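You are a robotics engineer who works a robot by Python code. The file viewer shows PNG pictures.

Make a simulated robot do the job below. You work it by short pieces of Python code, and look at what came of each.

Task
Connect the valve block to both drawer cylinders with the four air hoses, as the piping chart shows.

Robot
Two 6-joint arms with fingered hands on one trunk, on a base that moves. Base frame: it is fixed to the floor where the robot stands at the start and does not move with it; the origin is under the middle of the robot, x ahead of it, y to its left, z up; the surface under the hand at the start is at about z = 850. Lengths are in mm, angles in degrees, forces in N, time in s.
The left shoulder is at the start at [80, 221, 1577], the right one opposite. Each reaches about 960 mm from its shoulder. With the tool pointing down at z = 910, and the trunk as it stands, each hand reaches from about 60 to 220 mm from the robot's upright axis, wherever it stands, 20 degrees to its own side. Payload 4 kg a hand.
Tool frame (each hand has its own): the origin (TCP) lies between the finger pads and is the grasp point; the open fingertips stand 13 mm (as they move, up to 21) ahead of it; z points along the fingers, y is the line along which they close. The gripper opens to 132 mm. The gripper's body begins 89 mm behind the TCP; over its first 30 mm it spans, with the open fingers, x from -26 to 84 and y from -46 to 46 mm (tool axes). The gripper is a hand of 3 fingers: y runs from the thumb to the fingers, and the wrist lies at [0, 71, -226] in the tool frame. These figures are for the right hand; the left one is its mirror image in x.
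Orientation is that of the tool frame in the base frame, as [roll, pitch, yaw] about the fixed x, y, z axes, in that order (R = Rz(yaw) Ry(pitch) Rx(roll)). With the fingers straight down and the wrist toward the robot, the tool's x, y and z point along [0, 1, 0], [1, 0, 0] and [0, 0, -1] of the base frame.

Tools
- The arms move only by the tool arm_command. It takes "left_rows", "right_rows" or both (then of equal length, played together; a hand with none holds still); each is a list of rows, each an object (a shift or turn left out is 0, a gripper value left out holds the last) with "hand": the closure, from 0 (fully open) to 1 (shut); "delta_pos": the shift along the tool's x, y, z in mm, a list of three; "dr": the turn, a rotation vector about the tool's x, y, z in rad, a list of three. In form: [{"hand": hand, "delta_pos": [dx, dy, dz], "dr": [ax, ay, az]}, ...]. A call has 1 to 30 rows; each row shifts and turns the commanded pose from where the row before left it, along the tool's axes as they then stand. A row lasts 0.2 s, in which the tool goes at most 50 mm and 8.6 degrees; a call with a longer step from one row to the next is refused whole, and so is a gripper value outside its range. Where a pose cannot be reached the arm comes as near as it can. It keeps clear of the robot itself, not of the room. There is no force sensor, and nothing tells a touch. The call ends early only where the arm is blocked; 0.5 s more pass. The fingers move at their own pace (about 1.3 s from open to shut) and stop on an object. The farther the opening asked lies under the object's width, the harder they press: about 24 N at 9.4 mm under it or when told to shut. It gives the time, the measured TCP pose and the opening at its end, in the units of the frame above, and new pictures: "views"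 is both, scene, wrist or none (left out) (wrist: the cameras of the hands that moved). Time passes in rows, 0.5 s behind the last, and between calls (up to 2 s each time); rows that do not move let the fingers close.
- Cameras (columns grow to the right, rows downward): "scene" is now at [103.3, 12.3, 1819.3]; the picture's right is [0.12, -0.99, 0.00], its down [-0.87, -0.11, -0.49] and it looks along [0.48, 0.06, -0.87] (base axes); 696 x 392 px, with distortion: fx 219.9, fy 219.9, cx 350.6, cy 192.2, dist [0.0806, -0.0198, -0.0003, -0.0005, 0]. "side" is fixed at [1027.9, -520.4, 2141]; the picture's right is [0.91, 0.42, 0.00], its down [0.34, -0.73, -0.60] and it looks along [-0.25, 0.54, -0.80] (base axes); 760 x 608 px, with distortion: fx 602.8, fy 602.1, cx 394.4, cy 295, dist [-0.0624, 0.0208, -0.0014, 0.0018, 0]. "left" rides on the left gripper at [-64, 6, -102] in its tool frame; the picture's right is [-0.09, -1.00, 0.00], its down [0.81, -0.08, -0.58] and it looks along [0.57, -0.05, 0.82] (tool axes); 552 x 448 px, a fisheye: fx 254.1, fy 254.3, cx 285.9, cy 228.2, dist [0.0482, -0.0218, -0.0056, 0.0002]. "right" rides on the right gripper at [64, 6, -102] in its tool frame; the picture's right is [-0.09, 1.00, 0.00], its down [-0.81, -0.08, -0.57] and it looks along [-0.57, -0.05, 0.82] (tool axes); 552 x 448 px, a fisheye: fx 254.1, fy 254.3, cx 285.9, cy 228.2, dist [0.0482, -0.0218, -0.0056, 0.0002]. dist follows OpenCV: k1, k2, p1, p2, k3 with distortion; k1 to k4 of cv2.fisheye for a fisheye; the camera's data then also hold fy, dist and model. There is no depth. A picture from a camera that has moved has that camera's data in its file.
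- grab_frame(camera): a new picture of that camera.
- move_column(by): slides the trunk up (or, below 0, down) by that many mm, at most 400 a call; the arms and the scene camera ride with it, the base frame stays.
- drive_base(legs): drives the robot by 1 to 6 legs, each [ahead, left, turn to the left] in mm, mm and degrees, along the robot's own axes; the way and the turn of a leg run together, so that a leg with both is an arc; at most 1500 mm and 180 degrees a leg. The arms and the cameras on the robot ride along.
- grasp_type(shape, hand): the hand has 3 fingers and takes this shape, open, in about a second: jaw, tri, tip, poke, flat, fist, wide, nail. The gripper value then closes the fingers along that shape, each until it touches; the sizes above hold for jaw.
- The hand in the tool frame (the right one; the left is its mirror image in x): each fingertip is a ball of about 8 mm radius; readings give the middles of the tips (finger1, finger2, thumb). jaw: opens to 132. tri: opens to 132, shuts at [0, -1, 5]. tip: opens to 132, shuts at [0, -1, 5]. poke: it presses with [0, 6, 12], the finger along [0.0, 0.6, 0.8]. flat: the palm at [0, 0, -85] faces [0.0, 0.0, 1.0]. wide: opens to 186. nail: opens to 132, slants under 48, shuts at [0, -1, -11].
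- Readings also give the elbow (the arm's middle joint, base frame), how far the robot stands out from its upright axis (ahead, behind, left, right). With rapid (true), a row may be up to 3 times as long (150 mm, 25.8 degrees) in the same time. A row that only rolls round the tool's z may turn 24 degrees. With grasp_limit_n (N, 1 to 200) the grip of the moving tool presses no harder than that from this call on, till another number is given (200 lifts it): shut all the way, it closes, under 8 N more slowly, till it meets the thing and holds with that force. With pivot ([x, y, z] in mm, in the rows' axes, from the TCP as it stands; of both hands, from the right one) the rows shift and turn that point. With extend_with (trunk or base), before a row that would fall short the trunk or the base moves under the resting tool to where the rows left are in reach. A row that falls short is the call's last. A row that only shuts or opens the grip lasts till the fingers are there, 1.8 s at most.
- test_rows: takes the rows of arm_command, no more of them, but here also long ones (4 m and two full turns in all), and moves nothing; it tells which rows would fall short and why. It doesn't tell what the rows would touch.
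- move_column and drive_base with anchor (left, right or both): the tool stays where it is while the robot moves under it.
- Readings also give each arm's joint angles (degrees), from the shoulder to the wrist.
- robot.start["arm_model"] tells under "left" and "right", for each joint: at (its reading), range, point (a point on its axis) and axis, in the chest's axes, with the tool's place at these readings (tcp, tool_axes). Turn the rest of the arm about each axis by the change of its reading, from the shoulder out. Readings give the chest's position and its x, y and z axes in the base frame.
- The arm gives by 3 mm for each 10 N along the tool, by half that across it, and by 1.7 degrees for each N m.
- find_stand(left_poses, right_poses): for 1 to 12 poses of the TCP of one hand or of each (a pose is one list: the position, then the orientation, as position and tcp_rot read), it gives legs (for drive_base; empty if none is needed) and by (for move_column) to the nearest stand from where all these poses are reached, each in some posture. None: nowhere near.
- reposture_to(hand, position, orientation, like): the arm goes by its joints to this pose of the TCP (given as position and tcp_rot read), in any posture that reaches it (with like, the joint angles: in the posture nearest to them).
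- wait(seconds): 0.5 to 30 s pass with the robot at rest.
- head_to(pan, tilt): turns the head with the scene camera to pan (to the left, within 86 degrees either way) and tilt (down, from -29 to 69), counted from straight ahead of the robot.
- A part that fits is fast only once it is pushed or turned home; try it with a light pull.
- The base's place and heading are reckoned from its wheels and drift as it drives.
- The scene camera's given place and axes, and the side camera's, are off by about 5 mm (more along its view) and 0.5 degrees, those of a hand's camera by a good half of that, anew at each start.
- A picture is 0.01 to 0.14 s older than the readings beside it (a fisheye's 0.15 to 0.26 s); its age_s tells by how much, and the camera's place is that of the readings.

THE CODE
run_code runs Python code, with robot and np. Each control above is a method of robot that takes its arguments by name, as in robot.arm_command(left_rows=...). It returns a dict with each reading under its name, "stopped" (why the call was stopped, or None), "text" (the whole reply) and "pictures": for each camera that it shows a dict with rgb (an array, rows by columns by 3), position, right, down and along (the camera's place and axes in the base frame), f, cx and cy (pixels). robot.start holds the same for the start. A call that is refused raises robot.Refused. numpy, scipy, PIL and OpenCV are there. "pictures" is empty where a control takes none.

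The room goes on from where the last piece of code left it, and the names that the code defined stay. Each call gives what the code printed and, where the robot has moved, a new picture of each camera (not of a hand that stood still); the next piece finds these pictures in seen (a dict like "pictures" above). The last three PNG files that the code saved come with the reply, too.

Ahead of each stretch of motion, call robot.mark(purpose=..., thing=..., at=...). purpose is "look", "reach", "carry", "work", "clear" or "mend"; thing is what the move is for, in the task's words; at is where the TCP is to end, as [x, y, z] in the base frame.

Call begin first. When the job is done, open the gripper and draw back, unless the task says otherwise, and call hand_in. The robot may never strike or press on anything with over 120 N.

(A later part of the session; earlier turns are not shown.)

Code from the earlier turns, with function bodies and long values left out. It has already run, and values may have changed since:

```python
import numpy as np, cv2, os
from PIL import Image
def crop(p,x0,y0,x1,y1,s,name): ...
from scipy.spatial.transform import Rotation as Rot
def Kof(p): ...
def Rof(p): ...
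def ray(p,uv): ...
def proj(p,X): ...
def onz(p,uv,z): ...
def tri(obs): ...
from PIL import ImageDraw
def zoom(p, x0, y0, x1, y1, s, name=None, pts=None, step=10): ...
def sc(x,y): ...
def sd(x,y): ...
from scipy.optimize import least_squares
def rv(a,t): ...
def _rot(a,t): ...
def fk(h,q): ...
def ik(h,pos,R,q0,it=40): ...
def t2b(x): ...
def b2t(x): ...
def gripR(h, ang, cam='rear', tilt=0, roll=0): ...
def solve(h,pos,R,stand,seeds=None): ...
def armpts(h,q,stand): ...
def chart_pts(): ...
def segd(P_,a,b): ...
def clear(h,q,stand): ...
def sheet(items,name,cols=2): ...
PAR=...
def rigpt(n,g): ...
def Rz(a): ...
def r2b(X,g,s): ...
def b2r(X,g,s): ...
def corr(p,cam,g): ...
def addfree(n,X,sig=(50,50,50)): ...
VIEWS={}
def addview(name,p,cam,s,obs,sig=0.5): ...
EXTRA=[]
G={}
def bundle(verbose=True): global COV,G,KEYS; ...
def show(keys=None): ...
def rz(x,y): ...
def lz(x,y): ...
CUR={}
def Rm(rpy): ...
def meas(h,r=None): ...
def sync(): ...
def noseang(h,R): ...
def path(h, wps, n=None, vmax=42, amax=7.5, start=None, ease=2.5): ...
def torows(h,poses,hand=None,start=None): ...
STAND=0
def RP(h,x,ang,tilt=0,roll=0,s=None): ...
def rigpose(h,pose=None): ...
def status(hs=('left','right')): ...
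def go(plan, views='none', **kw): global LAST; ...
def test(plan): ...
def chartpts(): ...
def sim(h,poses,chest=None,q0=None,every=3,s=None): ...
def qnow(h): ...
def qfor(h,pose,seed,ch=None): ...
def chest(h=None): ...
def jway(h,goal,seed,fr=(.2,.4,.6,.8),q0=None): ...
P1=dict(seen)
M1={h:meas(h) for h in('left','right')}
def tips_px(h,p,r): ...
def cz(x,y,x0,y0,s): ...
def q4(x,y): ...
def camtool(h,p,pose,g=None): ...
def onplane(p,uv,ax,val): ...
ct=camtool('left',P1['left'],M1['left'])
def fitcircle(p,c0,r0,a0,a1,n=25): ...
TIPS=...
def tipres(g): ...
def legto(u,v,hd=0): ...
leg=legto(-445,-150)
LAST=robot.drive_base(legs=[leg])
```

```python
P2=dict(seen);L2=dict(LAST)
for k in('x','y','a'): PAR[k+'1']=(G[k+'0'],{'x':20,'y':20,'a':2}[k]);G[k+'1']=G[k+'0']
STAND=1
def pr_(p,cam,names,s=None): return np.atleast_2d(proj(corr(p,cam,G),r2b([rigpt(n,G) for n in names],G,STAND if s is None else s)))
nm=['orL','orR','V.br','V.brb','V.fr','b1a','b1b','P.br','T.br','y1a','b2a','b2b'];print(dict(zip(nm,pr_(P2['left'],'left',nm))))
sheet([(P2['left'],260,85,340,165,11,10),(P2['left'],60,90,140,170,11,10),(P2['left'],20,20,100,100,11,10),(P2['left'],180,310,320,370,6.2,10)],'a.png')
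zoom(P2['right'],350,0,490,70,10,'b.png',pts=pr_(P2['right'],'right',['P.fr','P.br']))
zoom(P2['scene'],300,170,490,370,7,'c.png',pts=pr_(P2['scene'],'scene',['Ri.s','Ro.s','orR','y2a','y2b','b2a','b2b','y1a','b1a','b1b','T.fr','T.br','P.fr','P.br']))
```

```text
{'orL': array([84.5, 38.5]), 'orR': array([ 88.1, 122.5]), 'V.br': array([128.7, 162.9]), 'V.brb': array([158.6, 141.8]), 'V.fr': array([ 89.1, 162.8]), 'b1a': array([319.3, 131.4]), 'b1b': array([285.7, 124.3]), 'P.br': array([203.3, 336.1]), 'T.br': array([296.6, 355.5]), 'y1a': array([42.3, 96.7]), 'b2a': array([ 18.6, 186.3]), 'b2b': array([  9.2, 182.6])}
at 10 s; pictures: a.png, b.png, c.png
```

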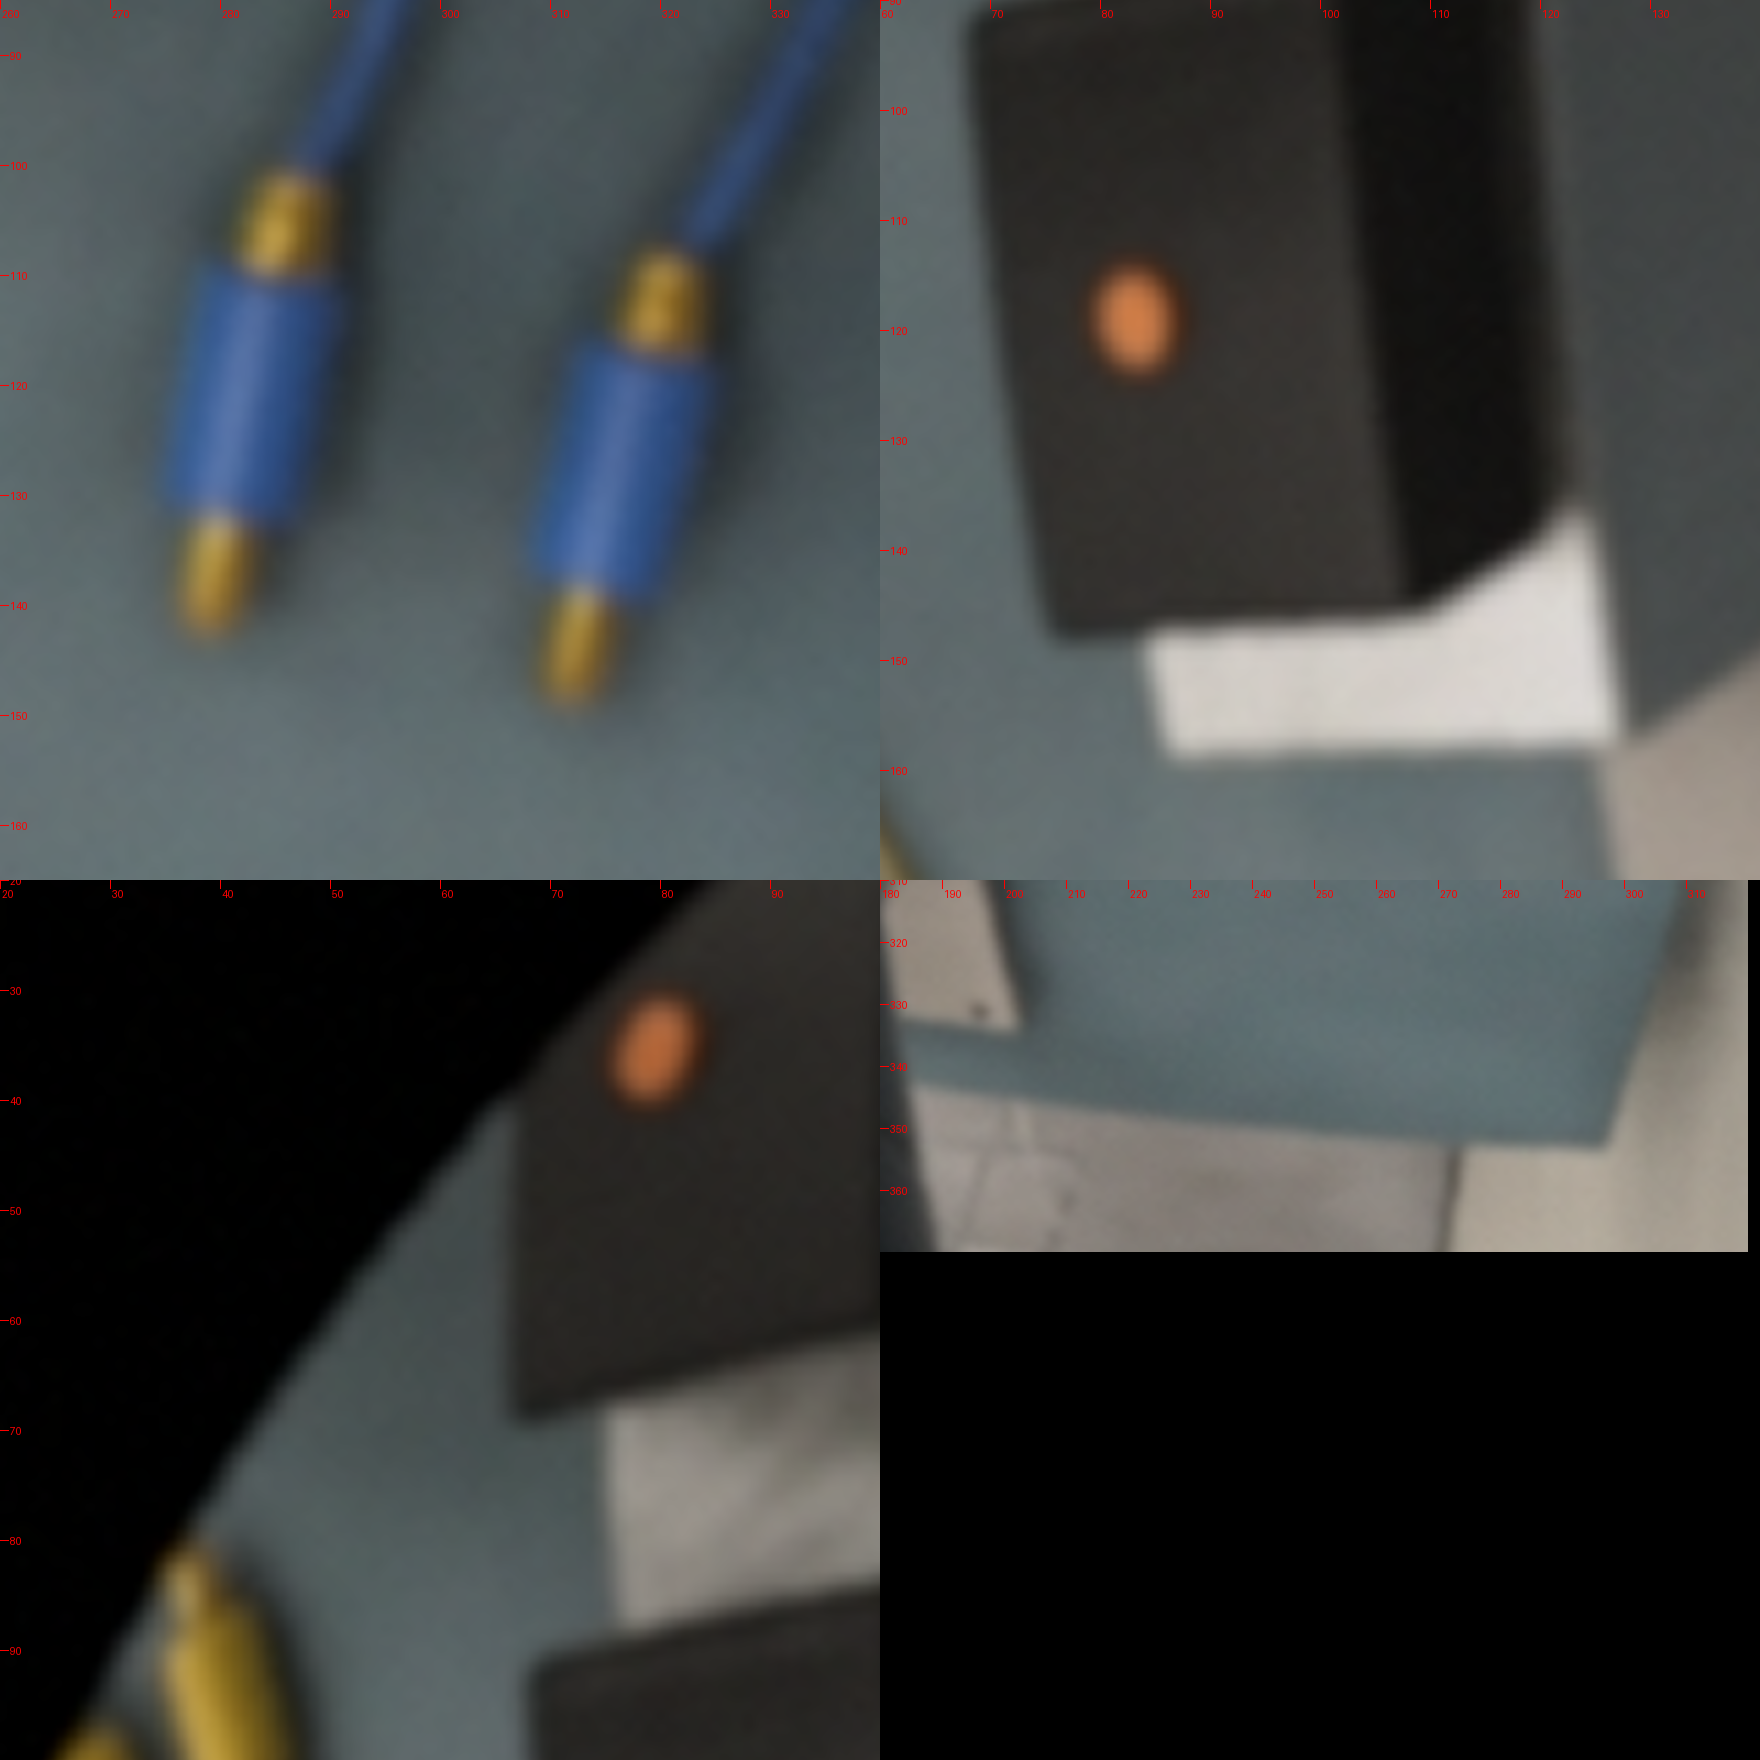

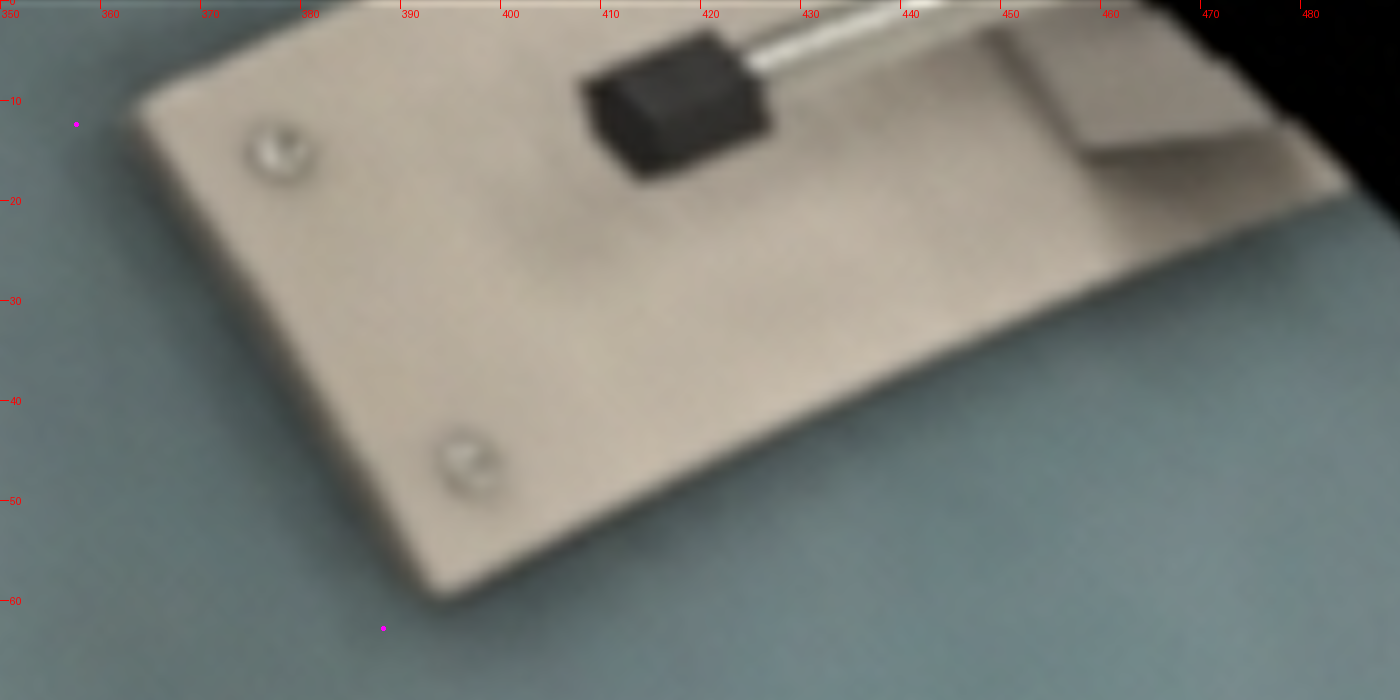

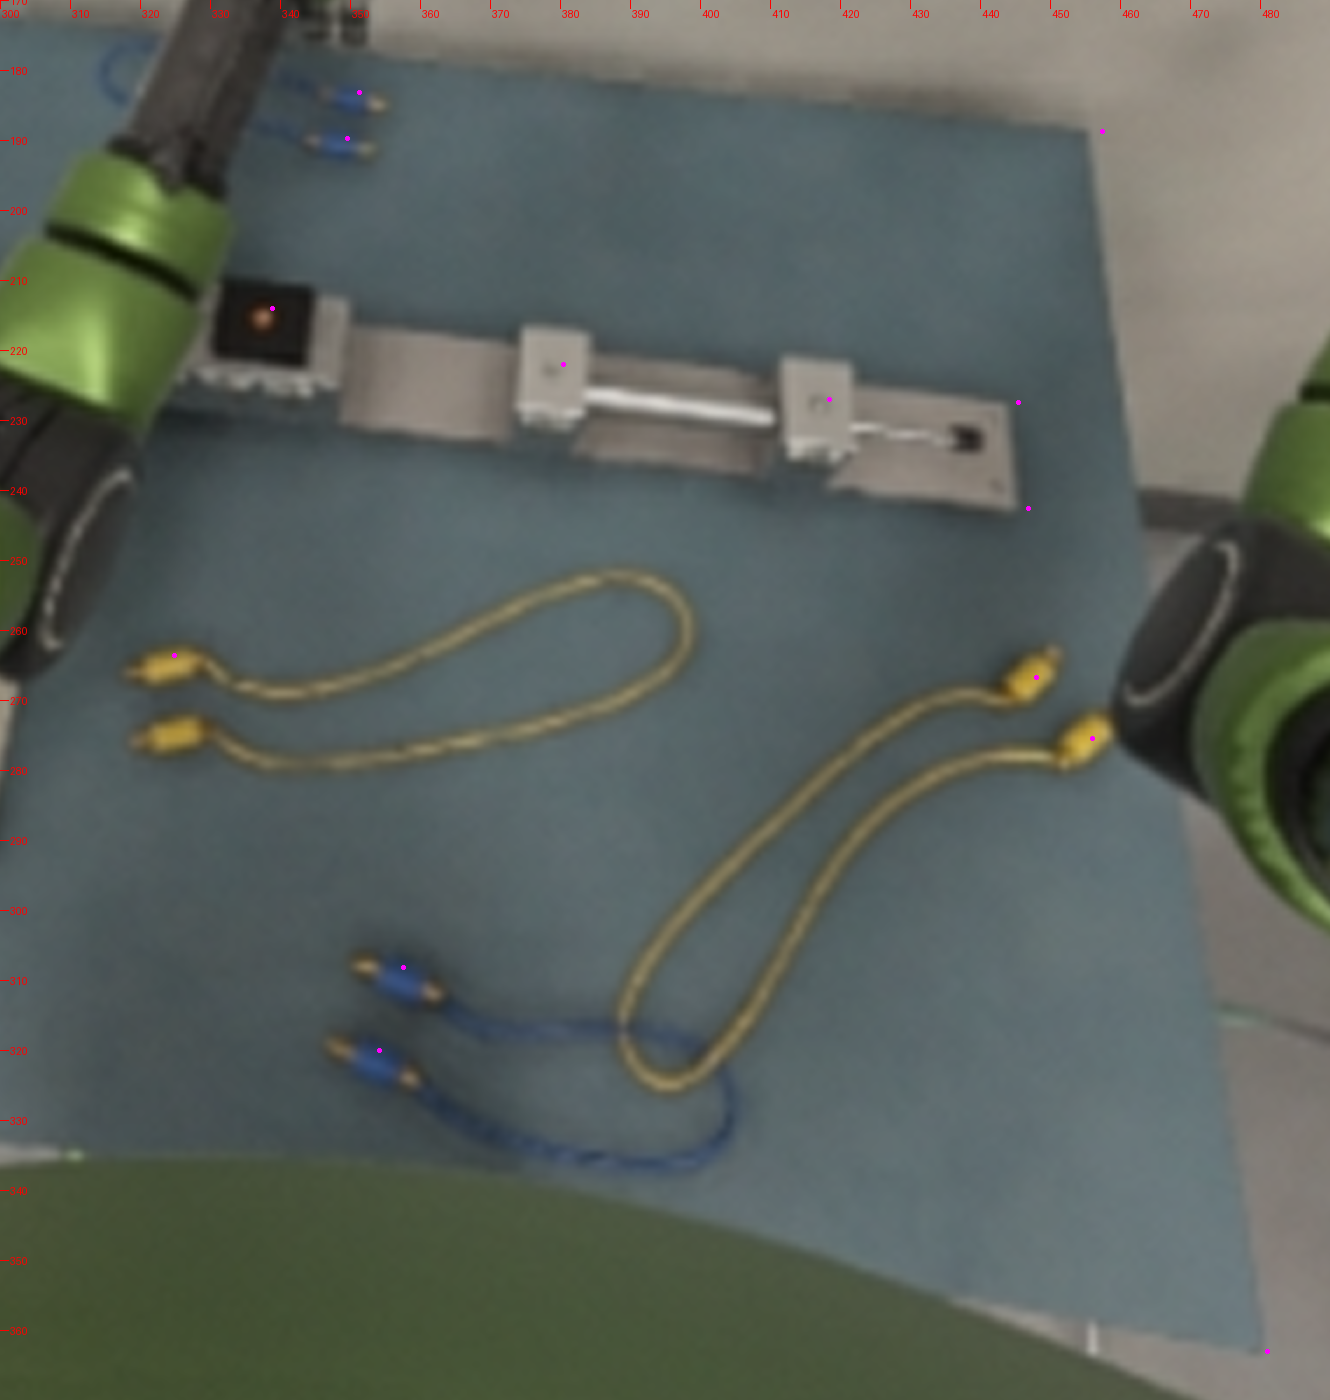

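```python
def A_(x,y,x0,y0,s,ox=0,oy=0): return (x0+(x-ox)/s,y0+(y-oy)/s)
addview('left2',P2['left'],'left',1,{'orR':A_(1135,320,60,90,11,880),'orL':A_(655,1052,20,20,11,0,880),'V.fr':A_(1168,762,60,90,11,880),'V.br':A_(1625,745,60,90,11,880),'P.br':A_(1021,1033,180,310,6.2,880,880),'T.br':A_(1607,1151,180,310,6.2,880,880),
 'b1b':A_(253,395,260,85,11),'b1a':A_(623,470,260,85,11)},0.5)
addview('right2',P2['right'],'right',1,{'P.fr':(363,10.6),'P.br':(394,60.6)},0.5)
def s7(x,y): return (300+x/7,170+y/7)
addfree('y1b',(-198,-15,857))
addview('scene2',P2['scene'],'scene',1,{'orR':s7(262,317),'Ro.s':s7(553,370),'Ri.s':s7(820,403),'P.br':s7(1007,405),'P.fr':s7(1018,511),'T.br':s7(1087,131),'T.fr':s7(1263,1355),'b1a':s7(351,100),'b1b':s7(339,146),'y1a':s7(169,666),'y1b':s7(176,734),'y2a':s7(1031,678),'y2b':s7(1086,740),'b2a':s7(398,980),'b2b':s7(373,1063),'Ro.bl':s7(521,324),'Ro.br':s7(590,330),'Ri.bl':s7(781,356),'Ri.br':s7(853,361),'V.br':s7(350,298)},0.4)
VIEWS['side0']['obs']['y1b']=(328.8,308)
bundle();show(['zt','left','right','x1','y1','a1','ph','hb','hv','vw','dtip','b1','y1'])
PL=dict(Ls=26.,rs=8.5,Ln=14.,rn=4.2,Lf=10.,rf=5.5)
def plugcurves(o,n,cam,D=None):
    # o: middle of the sleeve's front face; returns visible outline points (3D) with a tag
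    D=D or PL;n=n/np.linalg.norm(n);w=cam-o;w=w-n*(w@n);dist=np.linalg.norm(w);w/=dist;s=np.cross(n,w);ax=(cam-o)@n
    out=[]
    def side(r,a,b,tag,k):
        t=np.arccos(r/dist)
        for sg in(1,-1): out.append((tag,np.array([o+n*x+r*(np.cos(t)*w+sg*np.sin(t)*s) for x in np.linspace(a,b,k)])))
    def arc(r,x,far,tag):
        t=np.linspace(-1.35,1.35,13);out.append((tag,o+n*x+r*((-1 if far else 1)*np.cos(t)[:,None]*w+np.sin(t)[:,None]*s)))
    side(D['rs'],-D['Ls'],0,'ss',14);side(D['rn'],0,D['Ln'],'ns',8);side(D['rf'],-D['Ls']-D['Lf'],-D['Ls'],'fs',6)
    arc(D['rs'],0,False,'sf');arc(D['rs'],-D['Ls'],False,'sr');arc(D['rn'],D['Ln'],False,'nt');arc(D['rf'],-D['Ls']-D['Lf'],False,'fr');arc(D['rf'],-D['Ls'],False,'fb')
    return out
def drawcurves(im,curves,pc,x0,y0,s,col=(255,0,255)):
    d=ImageDraw.Draw(im)
    for tag,X in curves:
        uv=(np.atleast_2d(proj(pc,X))-[x0,y0])*s
        d.line([tuple(a) for a in uv],fill=col,width=1)
    return im
def dirv(ang,el=0): a=np.radians(ang);e=np.radians(el);return np.array([np.cos(a)*np.cos(e),np.sin(a)*np.cos(e),np.sin(e)])
def camrig(p,cam,s=None,g=None):
    g=g or G;s=STAND if s is None else s;pc=corr(p,cam,g);q=dict(pc);q['position']=b2r(pc['position'],g,s)
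    for k in('right','down','along'): q[k]=pc[k]@Rz(g[f'a{s}'])
    return q
c=camrig(P2['left'],'left');zc=G['zt']+8.5
for nm,pts in dict(b1b=[(207,637),(232,520),(275,272),(293,175)],b1a=[(568,707),(591,592),(655,347),(675,253)]).items():
    X=onz(c,[A_(*a,260,85,11) for a in pts],zc+4);print(nm,X,np.linalg.norm(np.diff(X,axis=0),axis=1),np.degrees(np.arctan2(*(X[0]-X[3])[1::-1])))
print('width',np.linalg.norm(np.diff(onz(c,[A_(180,385,260,85,11),A_(325,410,260,85,11)],zc),axis=0)))
```

```text
side0 rms 0.29 {'Ri.bl': (np.float64(0.6), np.float64(0.1)), 'V.br': (np.float64(-0.8), np.float64(0.1)), 'V.brb': (np.float64(-1.3), np.float64(0.6)), 'b1a': (np.float64(0.0), np.float64(0.7))}
scene0 rms 0.28 {}
right0 rms 0.36 {'Ri.flb': (np.float64(-1.3), np.float64(-0.1))}
left0 rms 0.28 {}
left1 rms 0.27 {}
left2 rms 0.53 {'V.br': (np.float64(-1.9), np.float64(0.3))}
right2 rms 0.17 {}
scene2 rms 0.23 {}
zt=850.95(1.49)  hb=83.88(0.76)  hv=85.31(1.02)  vw=88.94(0.63)  ph=50.64(1.34)  left_t0=2.59(0.44)  left_r0=0.17(0.10)  left_t1=6.12(0.51)  left_r1=-0.10(0.09)  left_t2=-1.38(1.23)  left_r2=-0.37(0.07)  right_t0=4.25(0.44)  right_r0=0.12(0.14)  right_t1=-1.05(0.50)  right_r1=-0.04(0.11)  right_t2=-5.98(1.39)  right_r2=-0.18(0.07)  b1a_u=252.77(0.70)  b1a_v=-65.51(0.86)  b1a_z=860.62(1.70)  b1b_u=213.08(0.67)  b1b_v=-61.79(0.83)  b1b_z=860.49(1.67)  y1a_u=-159.92(0.91)  y1a_v=-7.05(1.23)  y1a_z=860.34(1.74)  dtip=-0.54(0.51)  x1=644.52(0.55)  y1=338.15(0.63)  a1=25.38(0.08)  y1b_u=-196.65(1.00)  y1b_v=-19.30(1.98)  y1b_z=863.59(3.54)
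b1b [[210.9 -88.4 863.5]
 [212.4 -75.3 863.5]
 [214.3 -48.5 863.5]
 [215.1 -38.2 863.5]] [13.2 26.9 10.3] -94.81153094721036
b1a [[250.5 -92.1 863.5]
 [251.1 -79.  863.5]
 [254.  -51.8 863.5]
 [254.7 -41.7 863.5]] [13.1 27.4 10.1] -94.77419563706019
width 15.446071205196773
at 10 s; pictures: none, as the robot has not moved
```

```python
PL.update(rs=8.,rn=4.)
BACK=20.5
def grasp_pose(h,front,ang,dz=0,side=0,back=None):
    R=gripR(h,ang);x=np.array([front[0],front[1],G['zt']+14+dz])-(BACK if back is None else back)*dirv(ang)+side*R[:,1]
    return RP(h,x,ang)
gp=grasp_pose('left',(212.4,-75.3),-94.8,dz=35,side=1)
robot.mark(purpose='reach',thing='plug of the far blue air hose',at=[float(x) for x in gp[0]])
LAST=robot.move_column(by=-55);sync();status()
pl=path('left',[gp],vmax=30);sim('left',pl+[grasp_pose('left',(212.4,-75.3),-94.8)],chest('left'))
r=go({'left':(pl,0.82)})
```

```text
t 11.1 stopped None base [304.3, 13.5, 25.6] chest [310.0, 13.6, 1523.0]
left rig [213.8 -65.7 998.1] -89.98 [-0.1  0.2] err [0. 0. 0.] [0.0, 0.0, 0.0] w 32.9 [[-12.0, 24.3, 5.1], [12.0, 24.3, 5.0], [-0.7, -25.4, 3.6]] [-15.1, 22.9, 0.0, 78.7, -11.1, -63.0, -163.3]
right rig [  72.2 -678.1 1016.5] -30.28 [-0.2  0.1] err [0. 0. 0.] [0.0, 0.0, 0.0] w 31.4 [[12.1, 23.7, 4.3], [-12.5, 24.1, 5.4], [0.7, -24.6, 4.6]] [27.8, 24.4, 0.0, 79.7, -41.1, -102.3, -97.4]
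0 [213.7 -64.9 990.7] [ -14.9   22.8   77.6  -10.5  -61.9 -163.8] err 0.0 chart elb 46
3 [213.3 -57.5 924.5] [ -13.6   22.5   67.1   -8.3  -50.3 -166.9] err 0.0 chart elb 33
6 [214.1 -54.9 865. ] [ -13.2   25.1   52.8   -8.4  -38.5 -166.8] err 0.0 chart elb 31
t 12.7 stopped None base [304.3, 13.5, 25.6] chest [310.2, 13.7, 1523.0]
left rig [214.1 -54.3 899.4] -94.78 [-0.3  0.2] err [ 0.6  0.8 -0.6] [0.08, 0.35, 0.03] w 24.2 [[-12.1, 20.2, 5.3], [11.7, 20.5, 4.6], [0.6, -20.9, 4.6]] [-13.3, 23.1, 0.0, 62.0, -7.7, -45.7, -168.1]
at 13 s; pictures: scene, right, left, side
```

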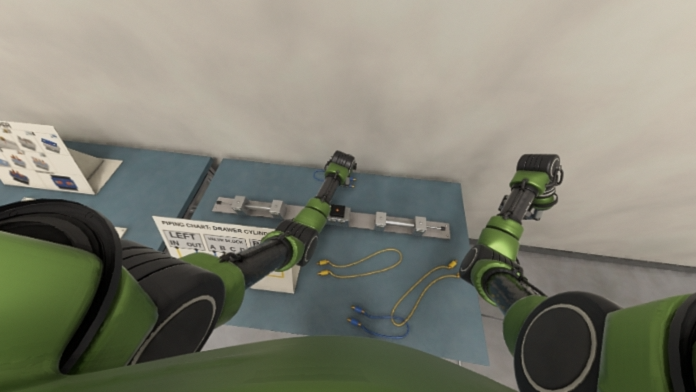

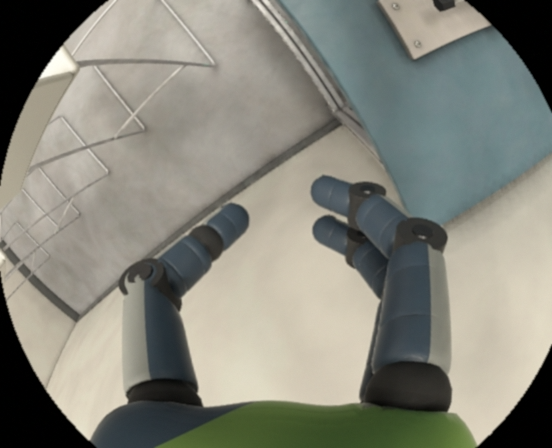

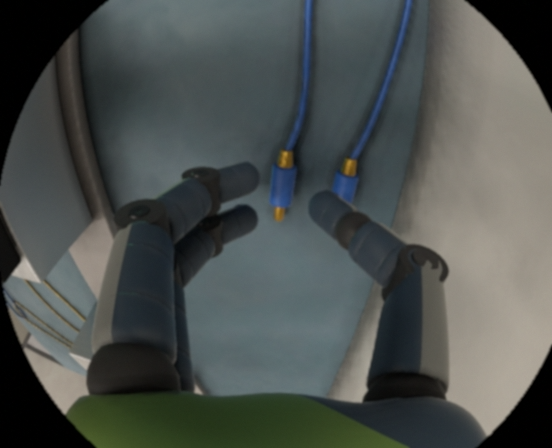

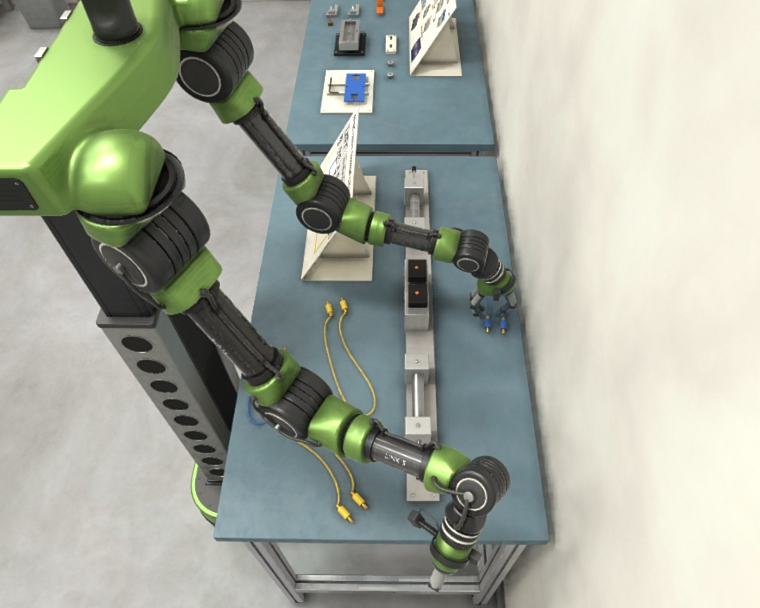

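```python
P3=dict(seen);L3=dict(LAST)
def lin(p): return (np.asarray(p['rgb']).astype(np.float32)/255)**2.2
# ray-cast model: labels 0 background, 1 sleeve, 2 nose, 3 ferrule
def hitcyl(c,d,o,n,r,a,b):
    oc=c-o;dn=d@n;on=oc@n;dp=d-dn[:,None]*n;op=oc-on*n
    A=(dp*dp).sum(1);B=dp@op;C=op@op-r*r;disc=B*B-A*C;ok=disc>0;sq=np.sqrt(np.maximum(disc,0))
    t0=(-B-sq)/A;t1=(-B+sq)/A;dn=np.where(np.abs(dn)<1e-9,1e-9,dn)
    ta=(a-on)/dn;tb=(b-on)/dn;lo=np.maximum(t0,np.minimum(ta,tb));hi=np.minimum(t1,np.maximum(ta,tb))
    return np.where(ok&(lo<hi)&(lo>0),lo,np.inf)
def plugimg(c,d,o,n,D):
    T=np.stack([np.full(len(d),1e8),hitcyl(c,d,o,n,D['rs'],-D['Ls'],0),hitcyl(c,d,o,n,D['rn'],0,D['Ln']),hitcyl(c,d,o,n,D['rf'],-D['Ls']-D['Lf'],-D['Ls'])])
    return T.argmin(0),T.min(0)
def outline(im,cam,o,n,x0,y0,s,D=None,col=(255,0,255)):
    W,H=im.size;xs,ys=np.meshgrid(x0+np.arange(0,W,2)/s,y0+np.arange(0,H,2)/s)
    lab=plugimg(cam['position'],ray(cam,np.c_[xs.ravel(),ys.ravel()]),np.array(o,float),n,D or PL)[0].reshape(xs.shape)
    e=(lab!=np.roll(lab,1,0))|(lab!=np.roll(lab,1,1));e[0]=False;e[:,0]=False
    a=np.array(im);yy,xx=np.nonzero(e);a[np.minimum(yy*2,H-1),np.minimum(xx*2,W-1)]=col
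    a[np.minimum(yy*2,H-1),np.maximum(np.minimum(xx*2,W-1)-1,0)]=col
    return Image.fromarray(a)
def plugview(cam,o,n,half=45,s=10,D=None,draw=True):
    u,v=np.round(proj(cam,np.array(o)-10*n));x0,y0=u-half,v-half
    im=zoom(cam,x0,y0,x0+2*half,y0+2*half,s)
    return outline(im,cam,o,n,x0,y0,s,D) if draw else im
def hcat(ims,name,cols=None):
    cols=cols or len(ims);w=max(i.width for i in ims);h=max(i.height for i in ims)
    o=Image.new('RGB',(w*cols,h*((len(ims)+cols-1)//cols)))
    for k,i in enumerate(ims): o.paste(i,((k%cols)*w,(k//cols)*h))
    o.save(name)
c3=camrig(P3['left'],'left');o=np.array([212.4,-75.3,G['zt']+8]);n=dirv(-94.8)
hcat([plugview(c3,o,n,draw=False),plugview(c3,o,n)],'a.png')
```

```text
at 13 s; pictures: a.png
```

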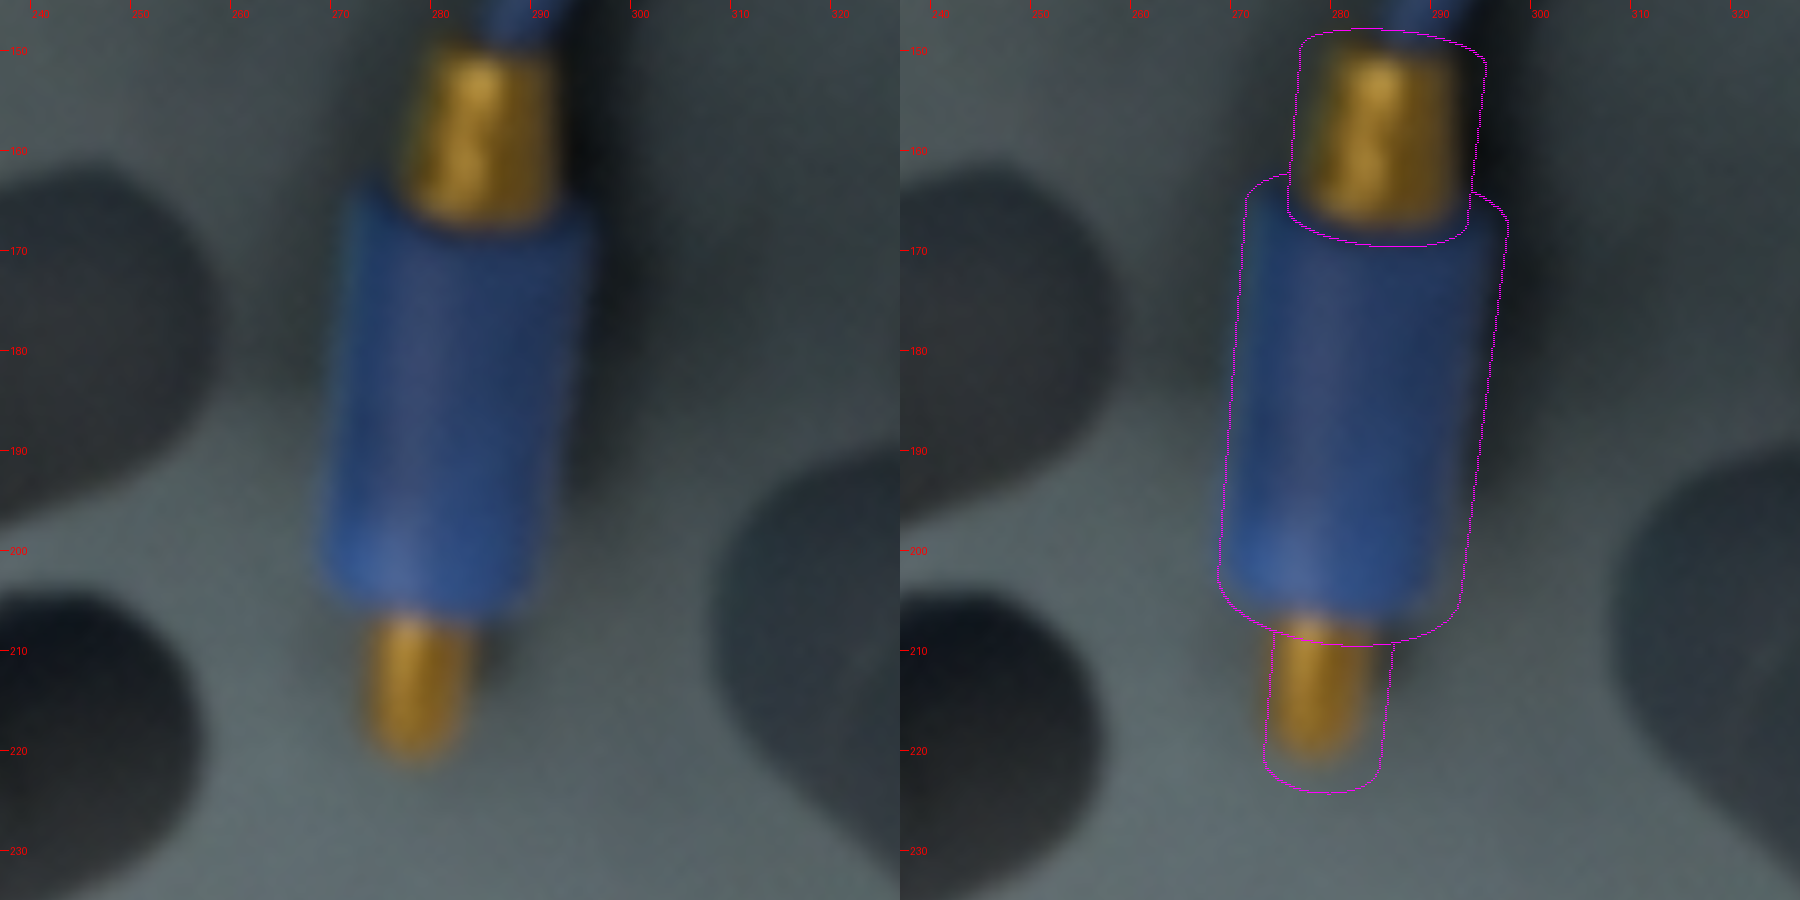

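```python
def feat(p):
    a=np.asarray(p['rgb']).astype(np.float32)+12;s=a.sum(2)
    return np.dstack([(a[...,2]-a[...,0])/s,(a[...,1]*2-a[...,0]-a[...,2])/s*0.7])
def fitplug(cam,build,x0,steps,prior=None,ss=3,pad=5,blur=1.1,maskfn=None,F=None):
    # build(x)->(o,n,D)
    o,n,D=build(x0);uv=proj(cam,[o+n*D['Ln'],o-n*(D['Ls']+D['Lf'])]);rr=np.linalg.norm(proj(cam,o+np.cross(n,ray(cam,proj(cam,o)))*11)-proj(cam,o))+pad
    a=np.maximum(np.floor(uv.min(0)-rr),0).astype(int);b=np.minimum(np.ceil(uv.max(0)+rr),np.array(cam['rgb'].shape[1::-1])-1).astype(int)
    W,H=b-a+1;xs,ys=np.meshgrid(a[0]+(np.arange(W*ss)+.5)/ss-.5,a[1]+(np.arange(H*ss)+.5)/ss-.5)
    d=ray(cam,np.c_[xs.ravel(),ys.ravel()]);F=(feat(cam) if F is None else F)[a[1]:b[1]+1,a[0]:b[0]+1];nf=F.shape[2]
    def rend(x):
        o,n,D=build(x);lab=plugimg(cam['position'],d,o,n,D)[0].reshape(xs.shape)
        return np.stack([cv2.GaussianBlur((lab==k).astype(np.float32).reshape(H,ss,W,ss).mean((1,3)),(0,0),blur) for k in range(4)],-1)
    x=np.array(x0,float);steps=np.array(steps,float)
    for it in range(14):
        M=rend(x);wt=cv2.dilate((M[...,0]<.5).astype(np.uint8),np.ones((2*pad-1,2*pad-1),np.uint8)).astype(bool)
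        if maskfn is not None: wt&=maskfn(xs[ss//2::ss,ss//2::ss],ys[ss//2::ss,ss//2::ss])
        C=np.linalg.lstsq(M[wt],F[wt],rcond=None)[0];r=(M[wt]@C-F[wt]).ravel();sg=1.5*np.median(np.abs(r))+1e-4
        w=1/np.sqrt(1+(r/(2.5*sg))**2)/sg/4
        J=np.array([((rend(x+np.eye(len(x))[i]*steps[i])-rend(x-np.eye(len(x))[i]*steps[i]))[wt]@C).ravel()/2 for i in range(len(x))]).T
        A=J*w[:,None];bb=-r*w
        if prior is not None:
            ps=np.array(prior,float);A=np.r_[A,np.diag(steps/ps)];bb=np.r_[bb,(np.array(x0)-x)/ps]
        dx=np.linalg.solve(A.T@A+1e-3*np.eye(len(x)),A.T@bb);x=x+np.clip(dx,-3,3)*steps*0.9
    return x,np.sqrt(np.diag(np.linalg.inv(A.T@A+1e-6*np.eye(len(x)))))*steps
def b_all(x):
    D=dict(Ls=x[3],rs=x[4],Ln=x[5],rn=x[6],Lf=x[7],rf=x[8]);return np.array([x[0],x[1],G['zt']+D['rs']]),dirv(x[2]),D
np.set_printoptions(precision=2)
x,sg=fitplug(c3,b_all,[212,-74,-95,26,7.5,14,3.6,9,4.7],[.3,.3,1,.3,.2,.3,.2,.3,.2]);print(x,sg)
x2,sg=fitplug(camrig(P2['left'],'left'),b_all,[212,-74,-95,26,7.5,14,3.6,9,4.7],[.3,.3,1,.3,.2,.3,.2,.3,.2],pad=3);print(x2,sg)
o,n,Dd=b_all(x);hcat([plugview(c3,o,n,D=Dd),plugview(camrig(P2['left'],'left'),*b_all(x2)[:2],half=30,s=15,D=b_all(x2)[2])],'a.png')
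```

```text
[211.71 -74.49 -95.91  25.58   7.38  12.84   3.28   8.26   4.4 ] [0.03 0.07 0.09 0.08 0.04 0.14 0.05 0.1  0.04]
[212.08 -74.8  -95.46  26.03   7.99  13.13   3.82   9.01   4.88] [0.08 0.13 0.22 0.16 0.09 0.27 0.12 0.21 0.12]
at 13 s; pictures: a.png
```

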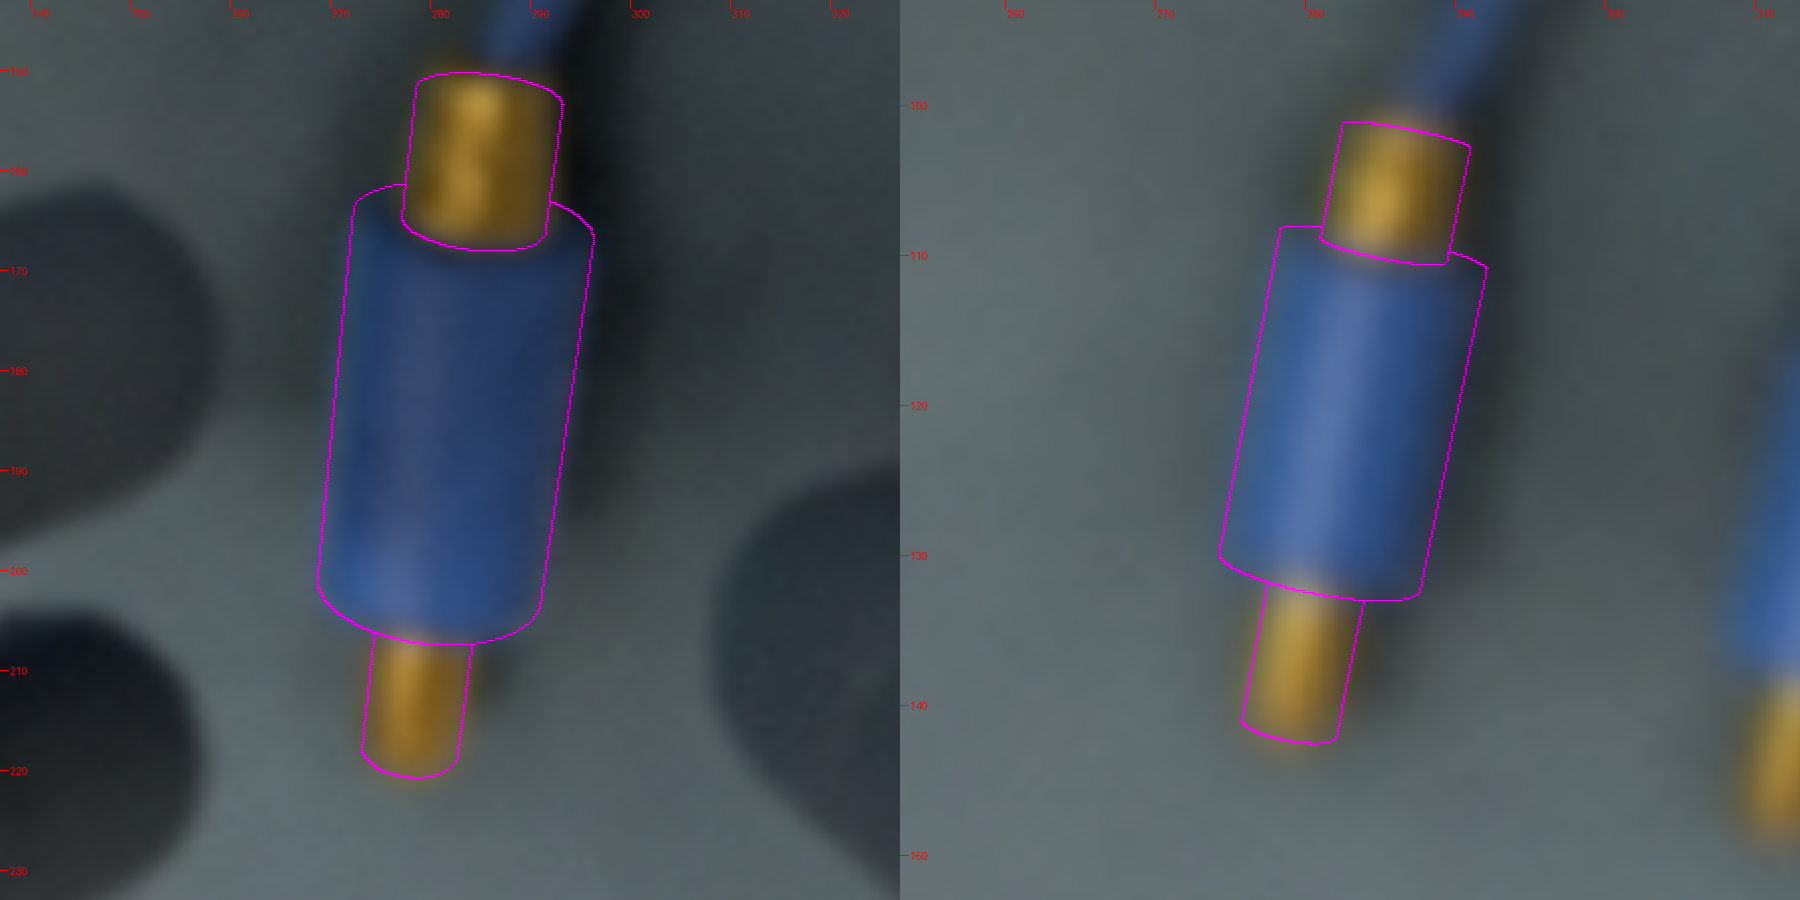

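```python
PL.update(Ls=25.7,rs=7.3,Ln=13.,rn=3.3,Lf=8.4,rf=4.4)
BACK=20.
def comp(h,pose,k=1.0):
    p,R=meas(h);dp=p-CUR[h][0];dr=Rot.from_matrix(R@CUR[h][1].T).as_rotvec()
    return pose[0]-k*dp,Rot.from_rotvec(-k*dr).as_matrix()@pose[1]
gp=grasp_pose('left',(211.8,-74.5),-95.8,dz=-0.5,side=0.7)
robot.mark(purpose='reach',thing='plug of the far blue air hose',at=[float(x) for x in gp[0]])
pl=path('left',[comp('left',gp,0.6)],vmax=14,ease=1.5)
r=go({'left':(pl+[pl[-1]]*2,[None]*(len(pl)+1)+[1.0])},grasp_limit_n=15)
```

```text
t 15.6 stopped None base [304.3, 13.5, 25.6] chest [309.9, 13.5, 1523.0]
left rig [214.36 -53.92 865.1 ] -95.78 [ 0.1  -0.01] err [1.24 1.57 0.32] [0.08, 0.12, 0.04] w 8.8 [[-12.5, 8.9, 5.0], [12.1, 11.9, 4.9], [0.7, -14.7, 2.8]] [-13.1, 24.8, 0.0, 53.3, -7.7, -38.3, -168.3]
at 16 s; pictures: scene, left, side
```

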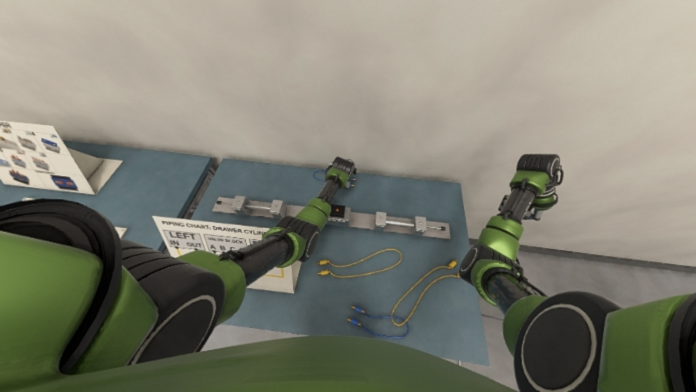

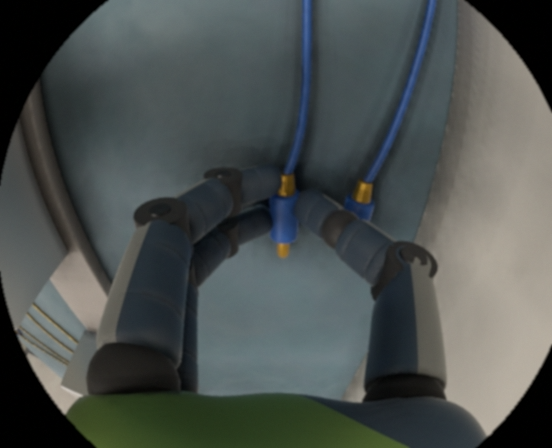

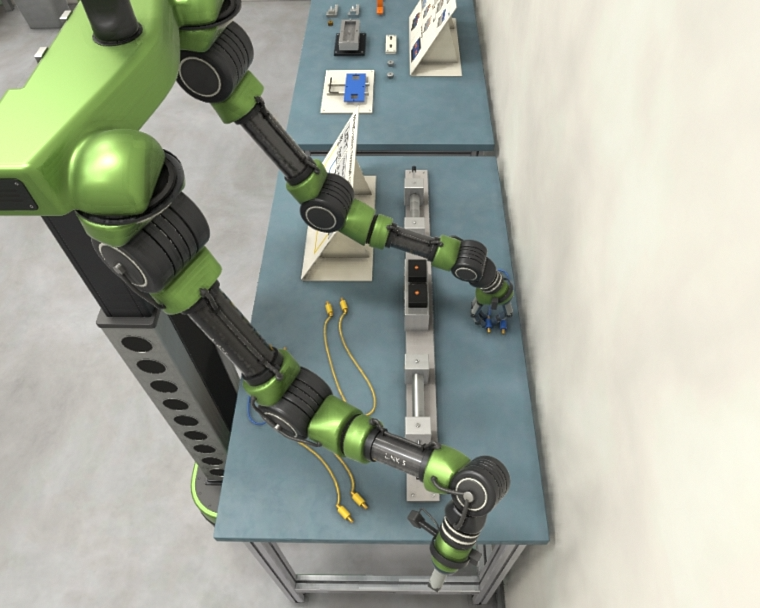

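```python
P4=dict(seen);L4=dict(LAST)
def toolcam(h,p):
    # camera in the tool frame (constant), with this picture
    q=dict(corr(TIPS[h][0],h,G));q['rgb']=p['rgb'];return q
def b_hand(h):
    sg=1 if h=='left' else -1
    def f(x):  # along, y, z of the sleeve front; yaw toward +y, pitch toward +z (down)
        n=np.array([sg*np.cos(np.radians(x[3]))*np.cos(np.radians(x[4])),np.sin(np.radians(x[3]))*np.cos(np.radians(x[4])),np.sin(np.radians(x[4]))])
        return np.array([sg*x[0],x[1],x[2]]),n,PL
    return f
def inhand(h,p,x0=(20,-1,6,0,0),prior=(5,3,1.5,6,3),name='a.png',maskfn=None):
    c=toolcam(h,p);x,sg=fitplug(c,b_hand(h),x0,[.3,.3,.3,1,1],prior=prior,maskfn=maskfn)
    o,n,_=b_hand(h)(x);print('in hand',x,sg)
    if name: hcat([plugview(c,o,n,half=55,s=8,draw=False),plugview(c,o,n,half=55,s=8)],name)
    return x
xh=inhand('left',P4['left'])
```

```text
in hand [21.07 -1.64  6.38 -3.14 -3.02] [0.23 0.05 0.3  0.13 0.43]
at 16 s; pictures: a.png
```

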